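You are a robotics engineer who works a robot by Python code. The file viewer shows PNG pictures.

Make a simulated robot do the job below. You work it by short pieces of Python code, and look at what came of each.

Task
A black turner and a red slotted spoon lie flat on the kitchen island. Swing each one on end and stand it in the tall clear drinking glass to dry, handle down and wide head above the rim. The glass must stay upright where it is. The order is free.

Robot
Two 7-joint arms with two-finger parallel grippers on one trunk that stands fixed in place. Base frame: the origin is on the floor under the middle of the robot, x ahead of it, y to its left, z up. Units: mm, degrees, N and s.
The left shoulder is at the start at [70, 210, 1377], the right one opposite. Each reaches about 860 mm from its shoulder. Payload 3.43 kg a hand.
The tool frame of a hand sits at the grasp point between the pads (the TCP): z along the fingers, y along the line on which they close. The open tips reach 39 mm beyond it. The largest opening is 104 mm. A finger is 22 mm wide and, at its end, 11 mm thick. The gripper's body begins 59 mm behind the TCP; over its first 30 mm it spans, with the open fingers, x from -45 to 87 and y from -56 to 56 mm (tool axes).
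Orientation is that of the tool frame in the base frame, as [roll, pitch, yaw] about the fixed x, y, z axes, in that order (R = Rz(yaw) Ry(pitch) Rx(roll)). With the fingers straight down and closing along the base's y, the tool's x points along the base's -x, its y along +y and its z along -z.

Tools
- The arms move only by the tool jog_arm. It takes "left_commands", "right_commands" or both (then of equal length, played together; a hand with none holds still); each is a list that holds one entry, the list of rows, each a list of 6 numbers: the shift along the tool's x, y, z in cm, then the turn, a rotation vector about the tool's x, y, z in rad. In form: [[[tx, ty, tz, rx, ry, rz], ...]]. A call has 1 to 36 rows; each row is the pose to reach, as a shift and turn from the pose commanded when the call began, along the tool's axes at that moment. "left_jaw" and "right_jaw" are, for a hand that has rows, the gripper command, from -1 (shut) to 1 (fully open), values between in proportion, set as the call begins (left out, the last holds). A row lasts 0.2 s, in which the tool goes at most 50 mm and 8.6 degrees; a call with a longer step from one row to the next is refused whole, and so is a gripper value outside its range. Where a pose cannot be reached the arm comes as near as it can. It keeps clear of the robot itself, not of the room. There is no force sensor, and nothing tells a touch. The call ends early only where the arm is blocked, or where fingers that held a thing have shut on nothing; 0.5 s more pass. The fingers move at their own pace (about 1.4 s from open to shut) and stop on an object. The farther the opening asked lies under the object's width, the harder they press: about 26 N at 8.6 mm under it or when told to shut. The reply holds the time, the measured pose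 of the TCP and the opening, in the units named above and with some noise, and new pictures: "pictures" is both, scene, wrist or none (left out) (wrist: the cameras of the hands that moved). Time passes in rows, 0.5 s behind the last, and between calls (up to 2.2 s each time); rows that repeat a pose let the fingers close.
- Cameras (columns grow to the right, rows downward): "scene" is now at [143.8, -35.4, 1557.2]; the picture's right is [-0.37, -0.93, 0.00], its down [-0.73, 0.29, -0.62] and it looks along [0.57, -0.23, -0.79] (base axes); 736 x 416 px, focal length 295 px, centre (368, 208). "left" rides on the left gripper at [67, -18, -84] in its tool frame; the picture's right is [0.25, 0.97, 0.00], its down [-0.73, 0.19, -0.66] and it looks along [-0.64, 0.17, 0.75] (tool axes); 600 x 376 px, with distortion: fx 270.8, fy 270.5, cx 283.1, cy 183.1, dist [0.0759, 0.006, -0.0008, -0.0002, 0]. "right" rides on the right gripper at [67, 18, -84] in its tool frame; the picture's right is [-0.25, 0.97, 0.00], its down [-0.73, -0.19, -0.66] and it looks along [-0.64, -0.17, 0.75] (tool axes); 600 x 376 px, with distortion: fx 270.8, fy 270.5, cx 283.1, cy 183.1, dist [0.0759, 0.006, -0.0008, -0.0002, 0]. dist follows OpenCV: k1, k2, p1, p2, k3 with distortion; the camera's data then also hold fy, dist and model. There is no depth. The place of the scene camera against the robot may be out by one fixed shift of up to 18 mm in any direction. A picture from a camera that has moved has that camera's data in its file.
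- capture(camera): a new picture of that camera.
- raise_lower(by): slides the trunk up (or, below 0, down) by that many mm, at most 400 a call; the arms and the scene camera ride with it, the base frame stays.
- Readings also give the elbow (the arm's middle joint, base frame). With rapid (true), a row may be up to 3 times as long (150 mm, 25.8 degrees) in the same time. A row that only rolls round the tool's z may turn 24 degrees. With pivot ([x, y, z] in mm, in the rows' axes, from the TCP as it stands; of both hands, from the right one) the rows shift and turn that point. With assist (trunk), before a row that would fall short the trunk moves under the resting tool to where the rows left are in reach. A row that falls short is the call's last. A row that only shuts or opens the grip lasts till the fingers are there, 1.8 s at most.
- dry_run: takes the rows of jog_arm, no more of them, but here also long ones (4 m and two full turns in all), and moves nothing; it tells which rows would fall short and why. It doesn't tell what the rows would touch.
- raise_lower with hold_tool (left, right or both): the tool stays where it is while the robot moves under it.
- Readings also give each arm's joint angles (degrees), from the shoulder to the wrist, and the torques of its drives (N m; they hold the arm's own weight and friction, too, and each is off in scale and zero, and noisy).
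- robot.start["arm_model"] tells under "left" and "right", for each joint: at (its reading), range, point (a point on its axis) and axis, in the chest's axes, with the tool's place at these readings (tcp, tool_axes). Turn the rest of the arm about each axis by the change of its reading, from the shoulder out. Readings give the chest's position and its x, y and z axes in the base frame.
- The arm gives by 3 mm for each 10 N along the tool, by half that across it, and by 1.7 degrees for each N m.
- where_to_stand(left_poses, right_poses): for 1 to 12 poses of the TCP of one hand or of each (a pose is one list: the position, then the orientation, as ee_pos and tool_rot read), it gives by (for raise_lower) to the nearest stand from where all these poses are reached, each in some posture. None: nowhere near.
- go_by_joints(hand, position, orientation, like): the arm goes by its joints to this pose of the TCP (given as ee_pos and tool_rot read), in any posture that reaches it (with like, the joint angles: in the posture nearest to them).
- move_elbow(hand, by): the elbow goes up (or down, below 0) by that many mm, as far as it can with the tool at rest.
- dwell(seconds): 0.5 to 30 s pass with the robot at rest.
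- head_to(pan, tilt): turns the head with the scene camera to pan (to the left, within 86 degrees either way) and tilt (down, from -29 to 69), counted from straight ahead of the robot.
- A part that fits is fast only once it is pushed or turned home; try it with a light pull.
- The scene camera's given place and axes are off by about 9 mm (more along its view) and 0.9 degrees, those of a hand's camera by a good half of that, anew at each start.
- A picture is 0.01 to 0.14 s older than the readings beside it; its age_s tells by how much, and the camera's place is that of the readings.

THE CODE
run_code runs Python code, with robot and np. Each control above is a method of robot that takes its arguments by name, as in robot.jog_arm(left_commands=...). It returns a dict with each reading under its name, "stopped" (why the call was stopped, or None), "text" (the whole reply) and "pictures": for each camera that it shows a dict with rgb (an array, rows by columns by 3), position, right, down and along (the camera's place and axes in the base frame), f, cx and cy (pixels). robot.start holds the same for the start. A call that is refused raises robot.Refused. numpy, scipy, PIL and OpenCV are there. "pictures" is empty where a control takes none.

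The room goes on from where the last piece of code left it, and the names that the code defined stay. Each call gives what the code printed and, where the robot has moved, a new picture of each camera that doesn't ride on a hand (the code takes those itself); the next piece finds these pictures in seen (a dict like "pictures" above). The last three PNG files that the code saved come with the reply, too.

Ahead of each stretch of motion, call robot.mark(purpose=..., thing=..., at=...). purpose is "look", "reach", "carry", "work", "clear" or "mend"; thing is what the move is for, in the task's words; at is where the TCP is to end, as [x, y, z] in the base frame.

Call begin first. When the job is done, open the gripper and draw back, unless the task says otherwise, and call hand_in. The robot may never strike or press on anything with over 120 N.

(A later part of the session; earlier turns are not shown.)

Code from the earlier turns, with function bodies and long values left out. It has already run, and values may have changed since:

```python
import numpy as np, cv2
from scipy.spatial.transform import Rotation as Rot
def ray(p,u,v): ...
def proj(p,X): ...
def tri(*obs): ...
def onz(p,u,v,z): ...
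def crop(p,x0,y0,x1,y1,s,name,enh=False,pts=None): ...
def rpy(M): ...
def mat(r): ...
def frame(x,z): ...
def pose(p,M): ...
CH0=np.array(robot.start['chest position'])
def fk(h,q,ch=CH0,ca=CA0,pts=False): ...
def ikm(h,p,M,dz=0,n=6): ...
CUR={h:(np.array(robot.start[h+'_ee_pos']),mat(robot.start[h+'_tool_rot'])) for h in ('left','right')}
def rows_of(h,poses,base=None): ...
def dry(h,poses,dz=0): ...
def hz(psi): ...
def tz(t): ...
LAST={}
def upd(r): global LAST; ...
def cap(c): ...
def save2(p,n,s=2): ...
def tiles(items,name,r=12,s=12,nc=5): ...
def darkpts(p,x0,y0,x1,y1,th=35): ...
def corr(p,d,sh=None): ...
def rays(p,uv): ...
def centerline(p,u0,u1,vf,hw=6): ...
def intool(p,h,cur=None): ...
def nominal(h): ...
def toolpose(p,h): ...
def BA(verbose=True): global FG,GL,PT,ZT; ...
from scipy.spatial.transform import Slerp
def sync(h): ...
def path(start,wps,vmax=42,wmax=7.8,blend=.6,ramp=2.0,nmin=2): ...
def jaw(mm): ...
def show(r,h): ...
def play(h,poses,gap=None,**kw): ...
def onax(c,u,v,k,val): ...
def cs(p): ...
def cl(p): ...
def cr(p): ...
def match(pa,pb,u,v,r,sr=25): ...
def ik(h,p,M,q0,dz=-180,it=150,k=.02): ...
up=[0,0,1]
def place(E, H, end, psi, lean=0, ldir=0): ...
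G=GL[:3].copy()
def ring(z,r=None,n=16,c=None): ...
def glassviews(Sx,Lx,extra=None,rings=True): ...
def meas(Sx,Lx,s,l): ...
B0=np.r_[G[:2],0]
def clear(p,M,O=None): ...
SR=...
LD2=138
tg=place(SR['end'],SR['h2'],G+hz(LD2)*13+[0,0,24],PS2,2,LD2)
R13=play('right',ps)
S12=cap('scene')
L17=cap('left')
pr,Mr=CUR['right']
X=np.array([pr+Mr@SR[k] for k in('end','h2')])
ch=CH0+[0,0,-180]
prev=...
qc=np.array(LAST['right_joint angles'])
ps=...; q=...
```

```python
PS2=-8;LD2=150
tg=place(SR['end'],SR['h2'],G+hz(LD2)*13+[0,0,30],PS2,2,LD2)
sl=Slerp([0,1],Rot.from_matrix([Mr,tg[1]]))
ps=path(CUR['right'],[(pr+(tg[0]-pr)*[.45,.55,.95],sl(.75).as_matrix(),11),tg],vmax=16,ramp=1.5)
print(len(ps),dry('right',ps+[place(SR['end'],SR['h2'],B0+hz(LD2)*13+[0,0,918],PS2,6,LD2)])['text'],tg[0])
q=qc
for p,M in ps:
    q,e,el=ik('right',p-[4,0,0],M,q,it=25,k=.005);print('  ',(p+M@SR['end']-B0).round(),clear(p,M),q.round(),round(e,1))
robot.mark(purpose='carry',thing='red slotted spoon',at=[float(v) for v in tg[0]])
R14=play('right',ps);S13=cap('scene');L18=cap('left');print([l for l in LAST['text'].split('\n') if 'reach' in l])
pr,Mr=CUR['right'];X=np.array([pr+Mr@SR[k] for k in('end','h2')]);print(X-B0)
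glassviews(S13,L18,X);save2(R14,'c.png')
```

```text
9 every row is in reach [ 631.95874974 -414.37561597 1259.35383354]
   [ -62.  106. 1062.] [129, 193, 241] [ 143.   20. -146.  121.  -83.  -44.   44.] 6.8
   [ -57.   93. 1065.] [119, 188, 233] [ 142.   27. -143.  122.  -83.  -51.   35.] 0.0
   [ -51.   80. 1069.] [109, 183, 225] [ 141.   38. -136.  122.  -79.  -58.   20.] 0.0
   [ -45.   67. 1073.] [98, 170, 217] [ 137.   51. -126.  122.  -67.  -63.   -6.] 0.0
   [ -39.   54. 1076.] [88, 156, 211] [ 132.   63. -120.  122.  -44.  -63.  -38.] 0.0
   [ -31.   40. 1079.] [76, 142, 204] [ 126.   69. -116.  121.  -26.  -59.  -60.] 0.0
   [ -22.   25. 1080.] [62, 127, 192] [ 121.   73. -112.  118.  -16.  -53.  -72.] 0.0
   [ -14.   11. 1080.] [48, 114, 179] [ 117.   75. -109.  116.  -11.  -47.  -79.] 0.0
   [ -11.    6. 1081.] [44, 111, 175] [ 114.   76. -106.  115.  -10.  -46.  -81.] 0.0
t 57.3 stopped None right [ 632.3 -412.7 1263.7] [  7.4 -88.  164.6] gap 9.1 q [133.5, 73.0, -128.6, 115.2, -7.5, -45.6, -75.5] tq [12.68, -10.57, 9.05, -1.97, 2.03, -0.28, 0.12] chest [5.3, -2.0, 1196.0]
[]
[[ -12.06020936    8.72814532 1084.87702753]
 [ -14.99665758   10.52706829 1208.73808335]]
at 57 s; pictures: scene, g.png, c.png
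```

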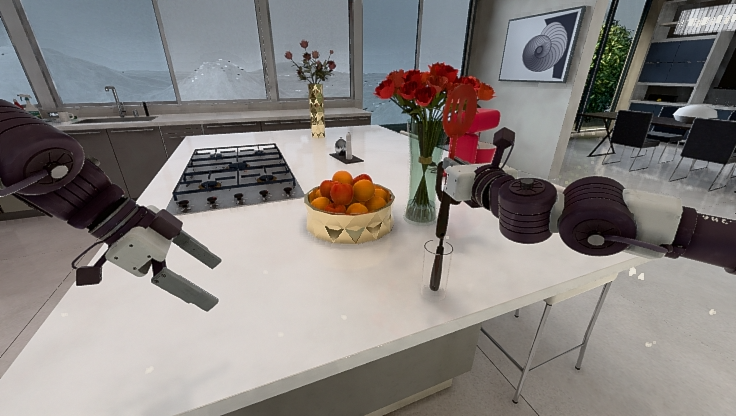

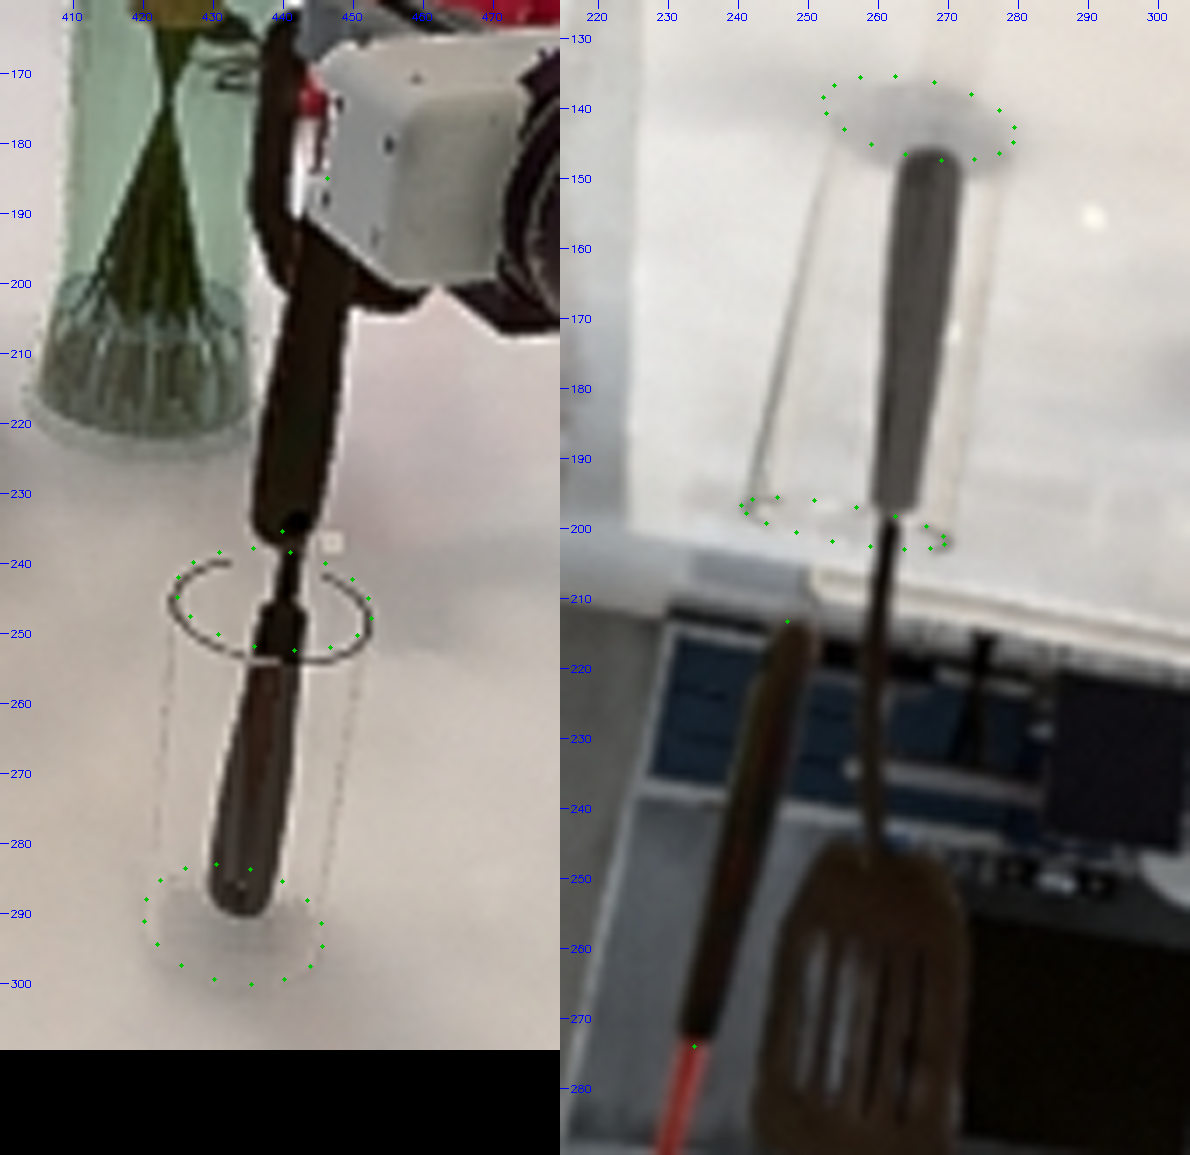

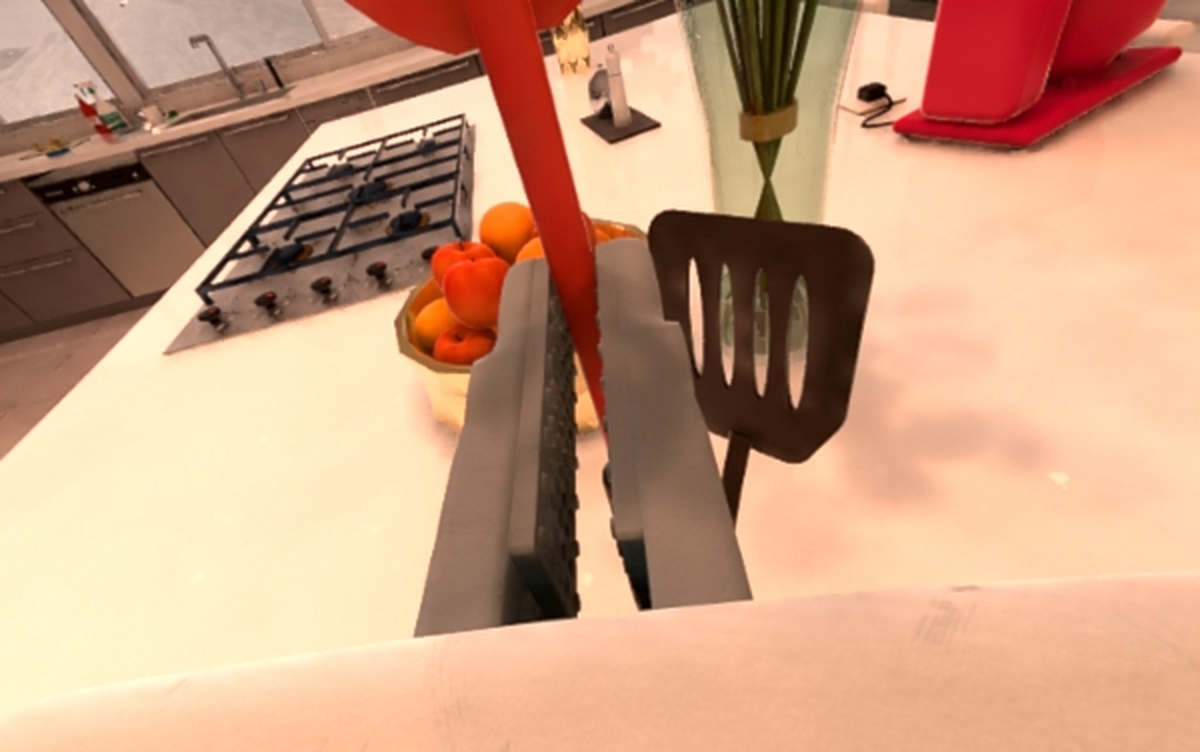

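```python
e,_=meas(S13,L18,(440,237.6),(248,213.2));h=onz(cl(L18),233.8,272.8,1208);print('spoon end',e-B0,_)
te,_=meas(S13,L18,(434,290.1),(267.5,145.6));print('turner end',te-B0,_)
SR['end']=.5*(SR['end']+Mr.T@(e-pr));print(SR['end'])
w0=place(SR['end'],SR['h2'],B0+hz(148)*10+[0,0,1045],PS2,1.5,158)
w1=place(SR['end'],SR['h2'],B0+hz(148)*12+[0,0,985],PS2,2,158)
w2=place(SR['end'],SR['h2'],B0+hz(148)*12.5+[0,0,932],PS2,3.8,158)
w3=place(SR['end'],SR['h2'],B0+hz(148)*12+[0,0,919.5],PS2,4.5,158)
ps=path(CUR['right'],[w0,w1,w2,(*w3,8)],vmax=20,ramp=1.8);d=dry('right',ps)['text'];print(len(ps),d,w3[0],clear(*w3))
if 'short' not in d and np.linalg.norm((e-B0)[:2]-[-12,8.7])<7:
    robot.mark(purpose='carry',thing='red slotted spoon',at=[float(v) for v in w3[0]])
    R15=play('right',ps);S14=cap('scene');L19=cap('left');print([l for l in LAST['text'].split('\n') if 'reach' in l])
    pr,Mr=CUR['right'];X=np.array([pr+Mr@SR[k] for k in('end','h2')]);print(X-B0)
    glassviews(S14,L19,X);save2(R15,'c.png')
```

```text
spoon end [ -10.82196438    7.02000511 1082.8       ] [0.9, 0.9]
turner end [  4.97803562  -6.97999489 914.9       ] [1.3, 1.3]
[-180.51818784    1.01559877   15.27633749]
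12 every row is in reach [ 625.63095684 -412.72666583 1098.23528803] [37, 59, 124]
t 60.1 stopped None right [ 626.4 -412.3 1094.7] [  4.  -85.4 168.2] gap 9.1 q [87.4, 71.2, -120.3, 111.8, 49.1, -42.3, -112.0] tq [14.15, -0.55, 7.81, -0.36, 2.11, 0.45, 0.07] chest [4.8, -0.8, 1196.6]
[]
[[  -9.16235785    7.00107159  916.03559088]
 [ -18.40386386   10.56410037 1040.6208321 ]]
at 60 s; pictures: scene, g.png, c.png
```

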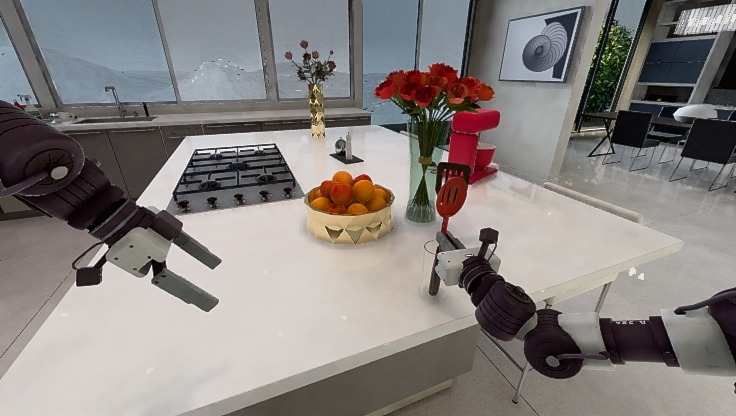

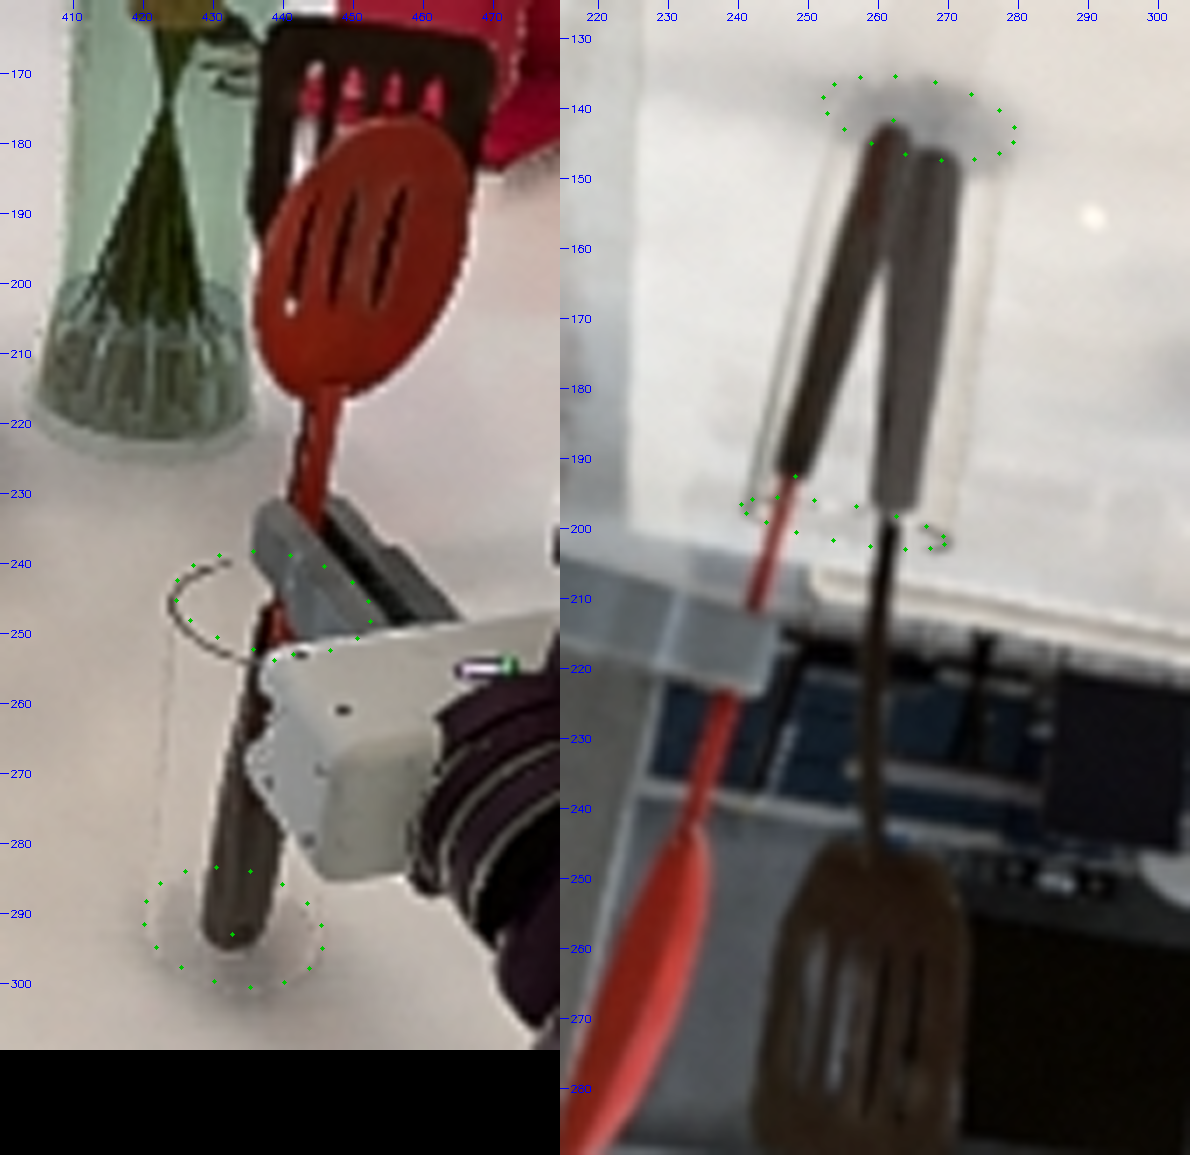

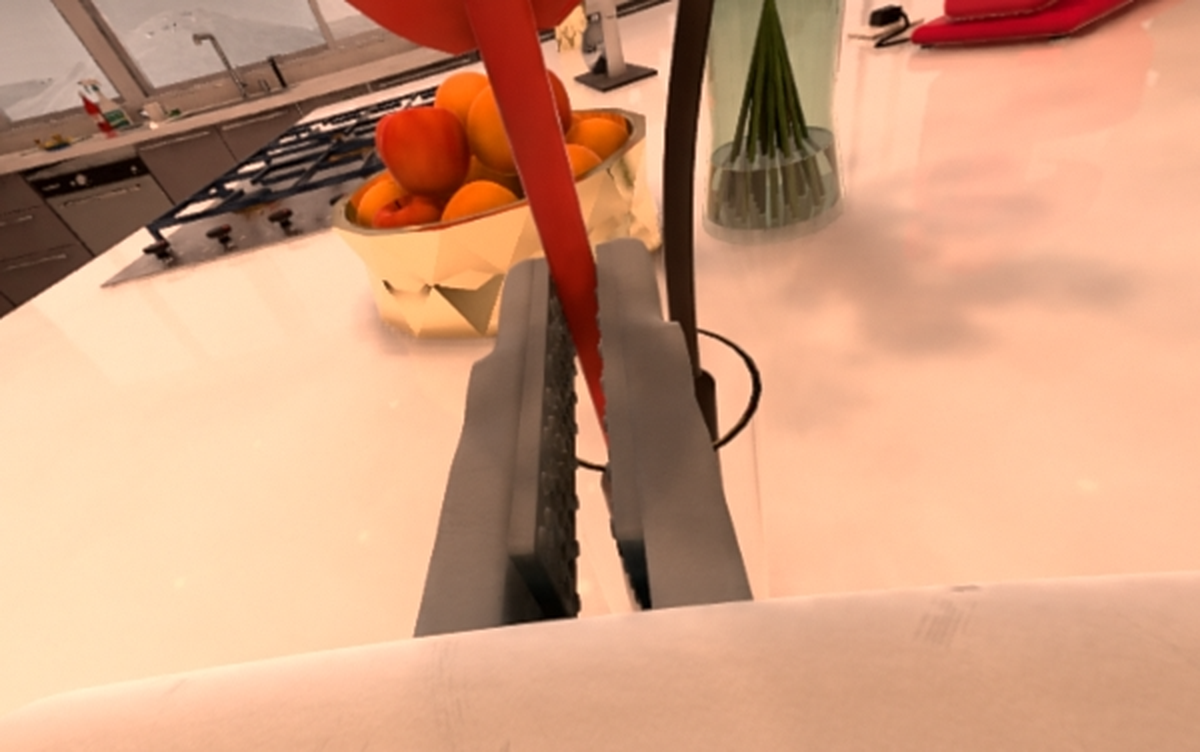

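```python
robot.mark(purpose='clear',thing='red slotted spoon',at=[520,-420,1110])
R16=play('right',[CUR['right']],gap=50);S15=cap('scene');L20=cap('left');glassviews(S15,L20);save2(R16,'c.png')
pr,Mr=CUR['right']
ps=path(CUR['right'],[(pr-hz(-8)*60,Mr,22),(np.array([505,-415,1110]),frame(up,hz(8)))],vmax=30,ramp=1.6)
print(len(ps),dry('right',ps)['text'])
q=LAST['right_joint angles']
for p,M in ps:
    q,e,el=ik('right',p-[4,0,0],M,q,it=25,k=.005);print(p.round(),q.round(),round(e,1))
```

```text
t 61.1 stopped None right [ 626.2 -413.  1095.4] [  2.4 -85.1 169.7] gap 50.1 q [87.1, 71.2, -120.3, 111.8, 49.6, -42.2, -112.3] tq [12.93, -0.19, 7.37, 0.49, 1.98, 0.47, 0.06] chest [4.7, -0.8, 1196.6]
7 every row is in reach
[ 621. -412. 1095.] [  83.   72. -115.  112.   49.  -42. -114.] 0.0
[ 602. -410. 1095.] [  78.   74. -111.  116.   51.  -42. -118.] 0.0
[ 583. -407. 1096.] [  74.   76. -109.  120.   54.  -42. -122.] 0.0
[ 561. -407. 1098.] [  72.   80. -106.  124.   52.  -39. -122.] 0.0
[ 536. -410. 1103.] [  72.   88. -104.  127.   41.  -31. -114.] 0.0
[ 512. -414. 1108.] [  73.   96. -101.  128.   31.  -22. -107.] 0.0
[ 505. -415. 1110.] [  71.   98.  -99.  129.   29.  -19. -106.] 0.0
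at 61 s; pictures: scene, g.png, c.png
```

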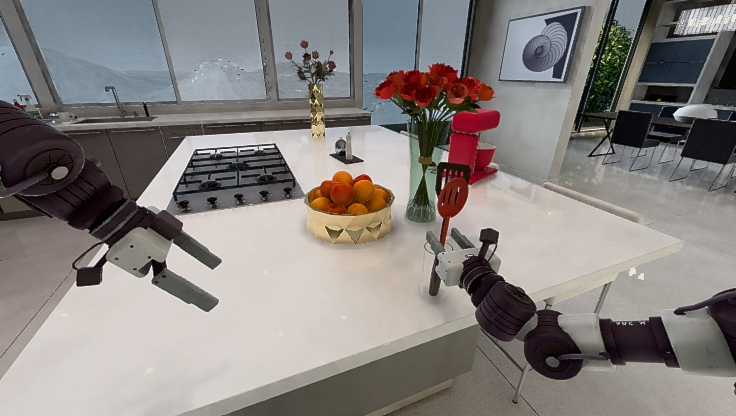

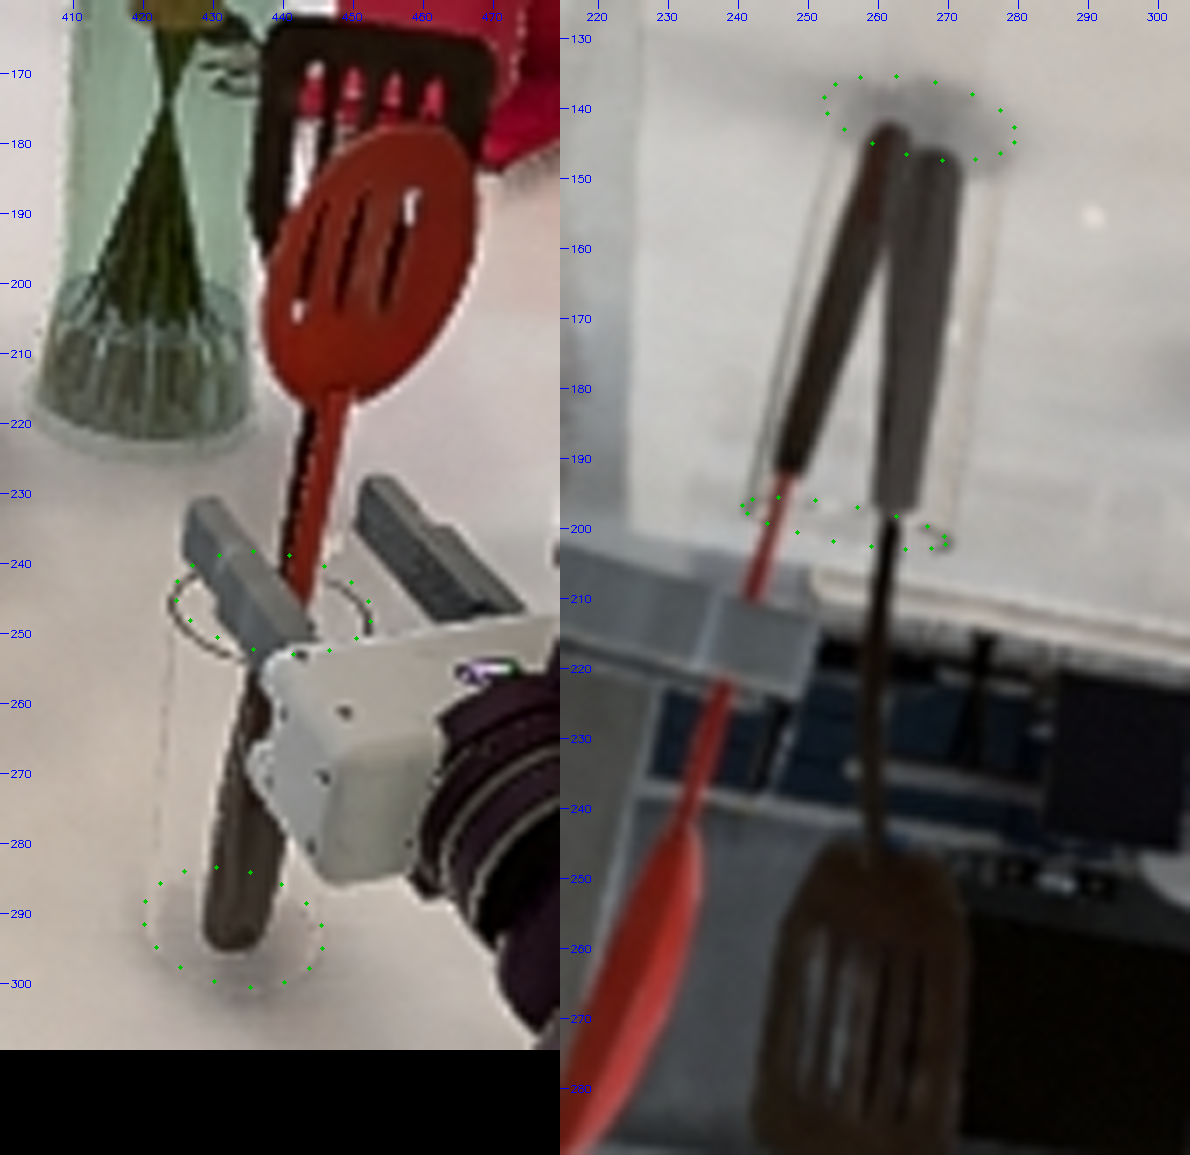

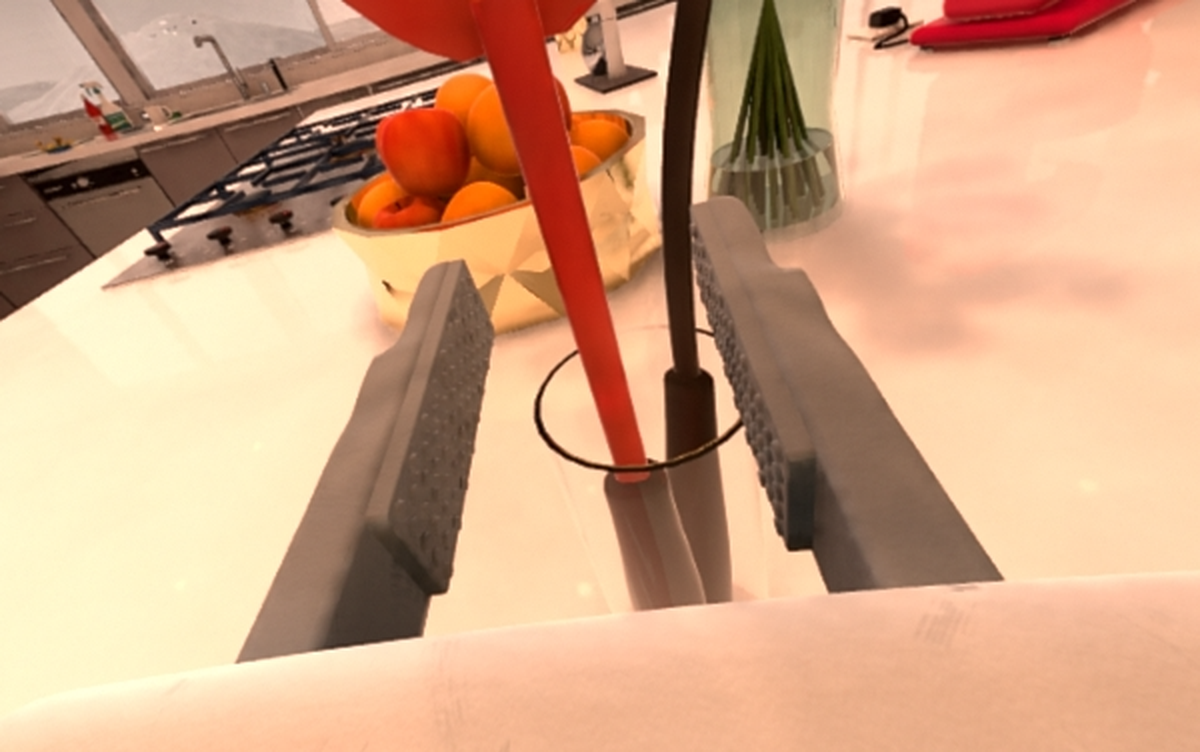

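```python
ps=path(CUR['right'],[(pr-hz(-8)*60,Mr,22),(np.array([490,-425,1115]),frame(up,hz(12)))],vmax=30,ramp=1.6)
d=dry('right',ps)['text'];print(d)
if 'short' not in d:
    robot.mark(purpose='clear',thing='red slotted spoon',at=[490,-425,1115])
    R17=play('right',ps,gap=104);S16=cap('scene');L21=cap('left');glassviews(S16,L21);save2(R17,'c.png');save2(S16,'d.png')
```

```text
every row is in reach
t 63.2 stopped None right [ 490.6 -424.7 1117.9] [170.2 -89.6  21.8] gap 103.7 q [93.1, 103.4, -112.4, 127.6, 17.2, -10.5, -102.6] tq [4.51, -1.15, 7.62, 1.16, 2.47, 0.16, -0.02] chest [4.6, -2.0, 1196.1]
at 63 s; pictures: scene, g.png, c.png, d.png
```

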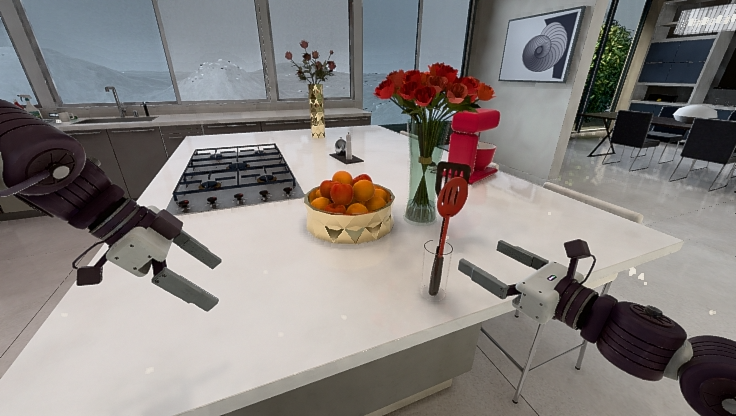

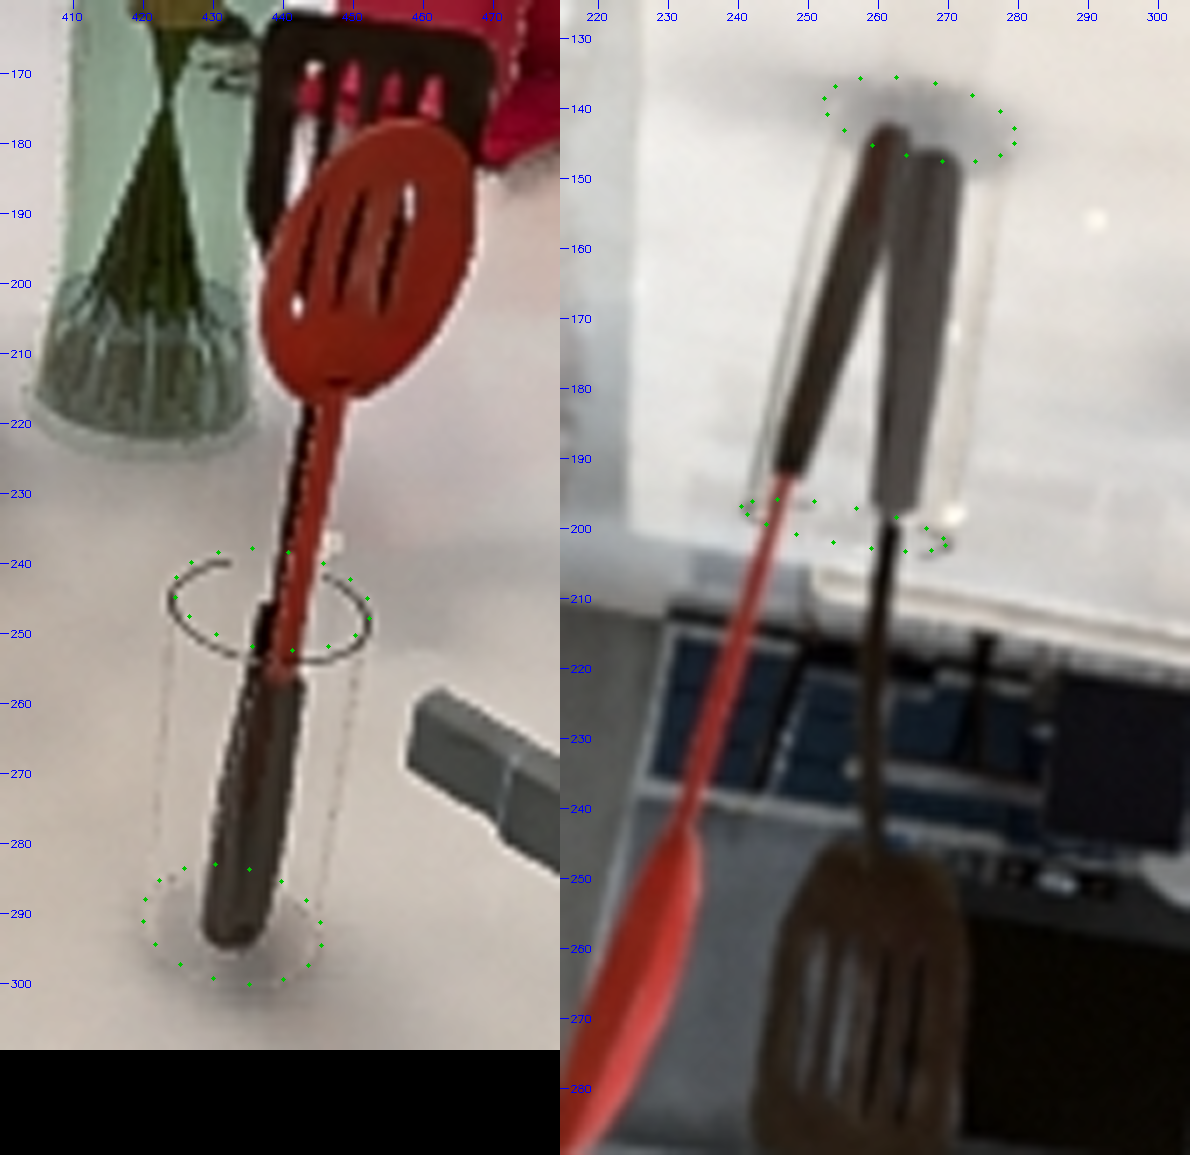

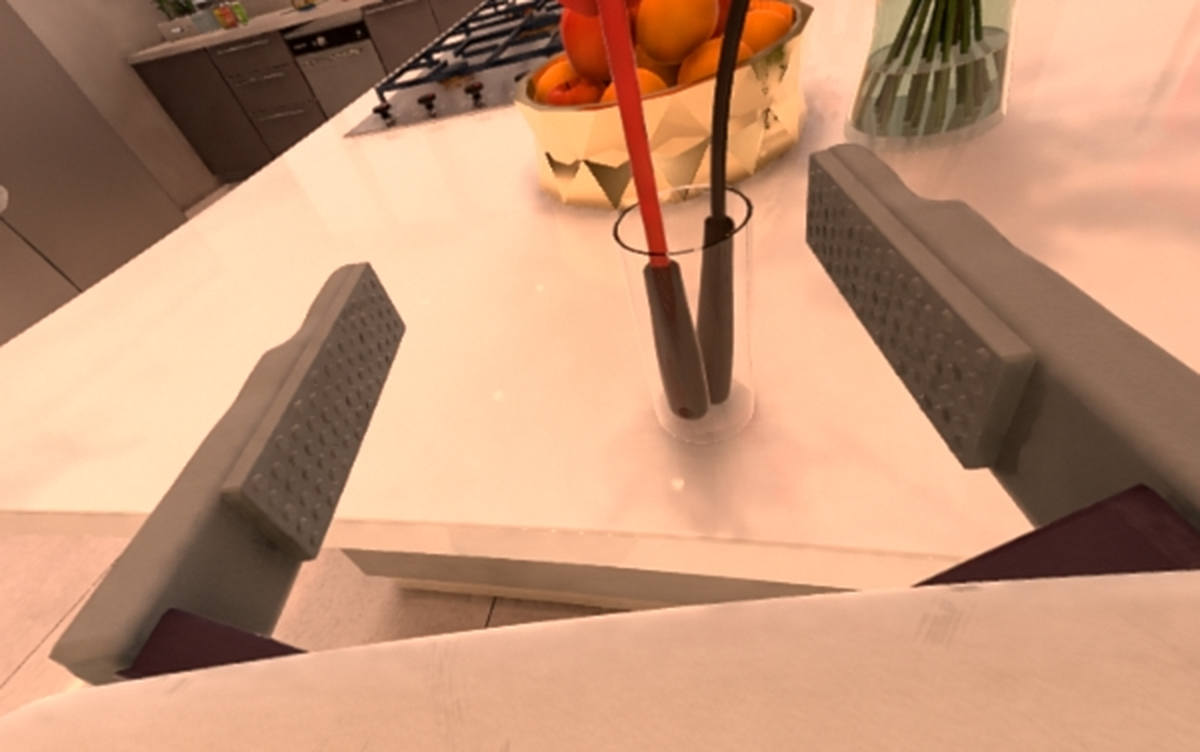

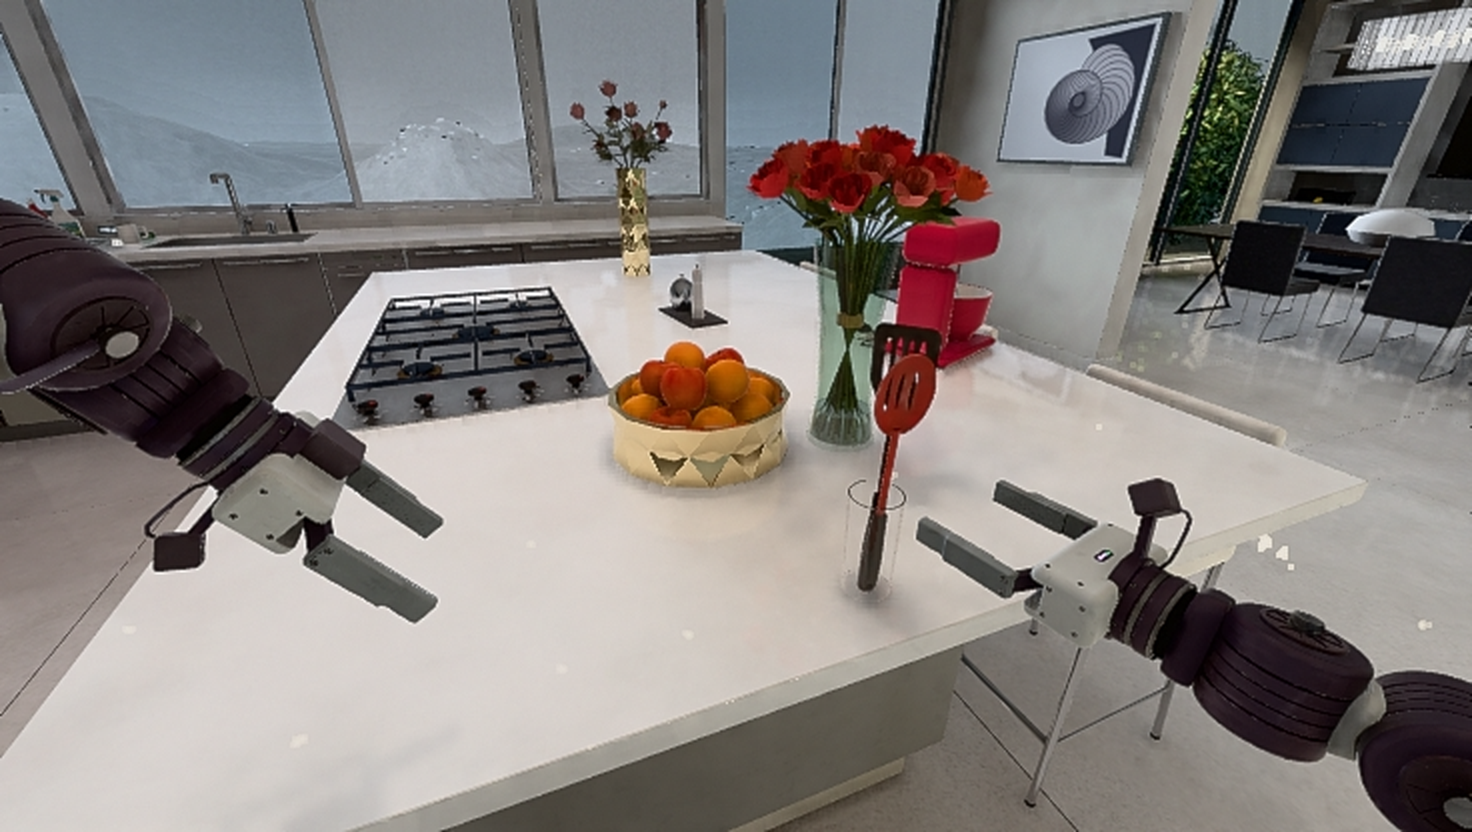

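Request:
hand_in()

```text
Handed in.
```

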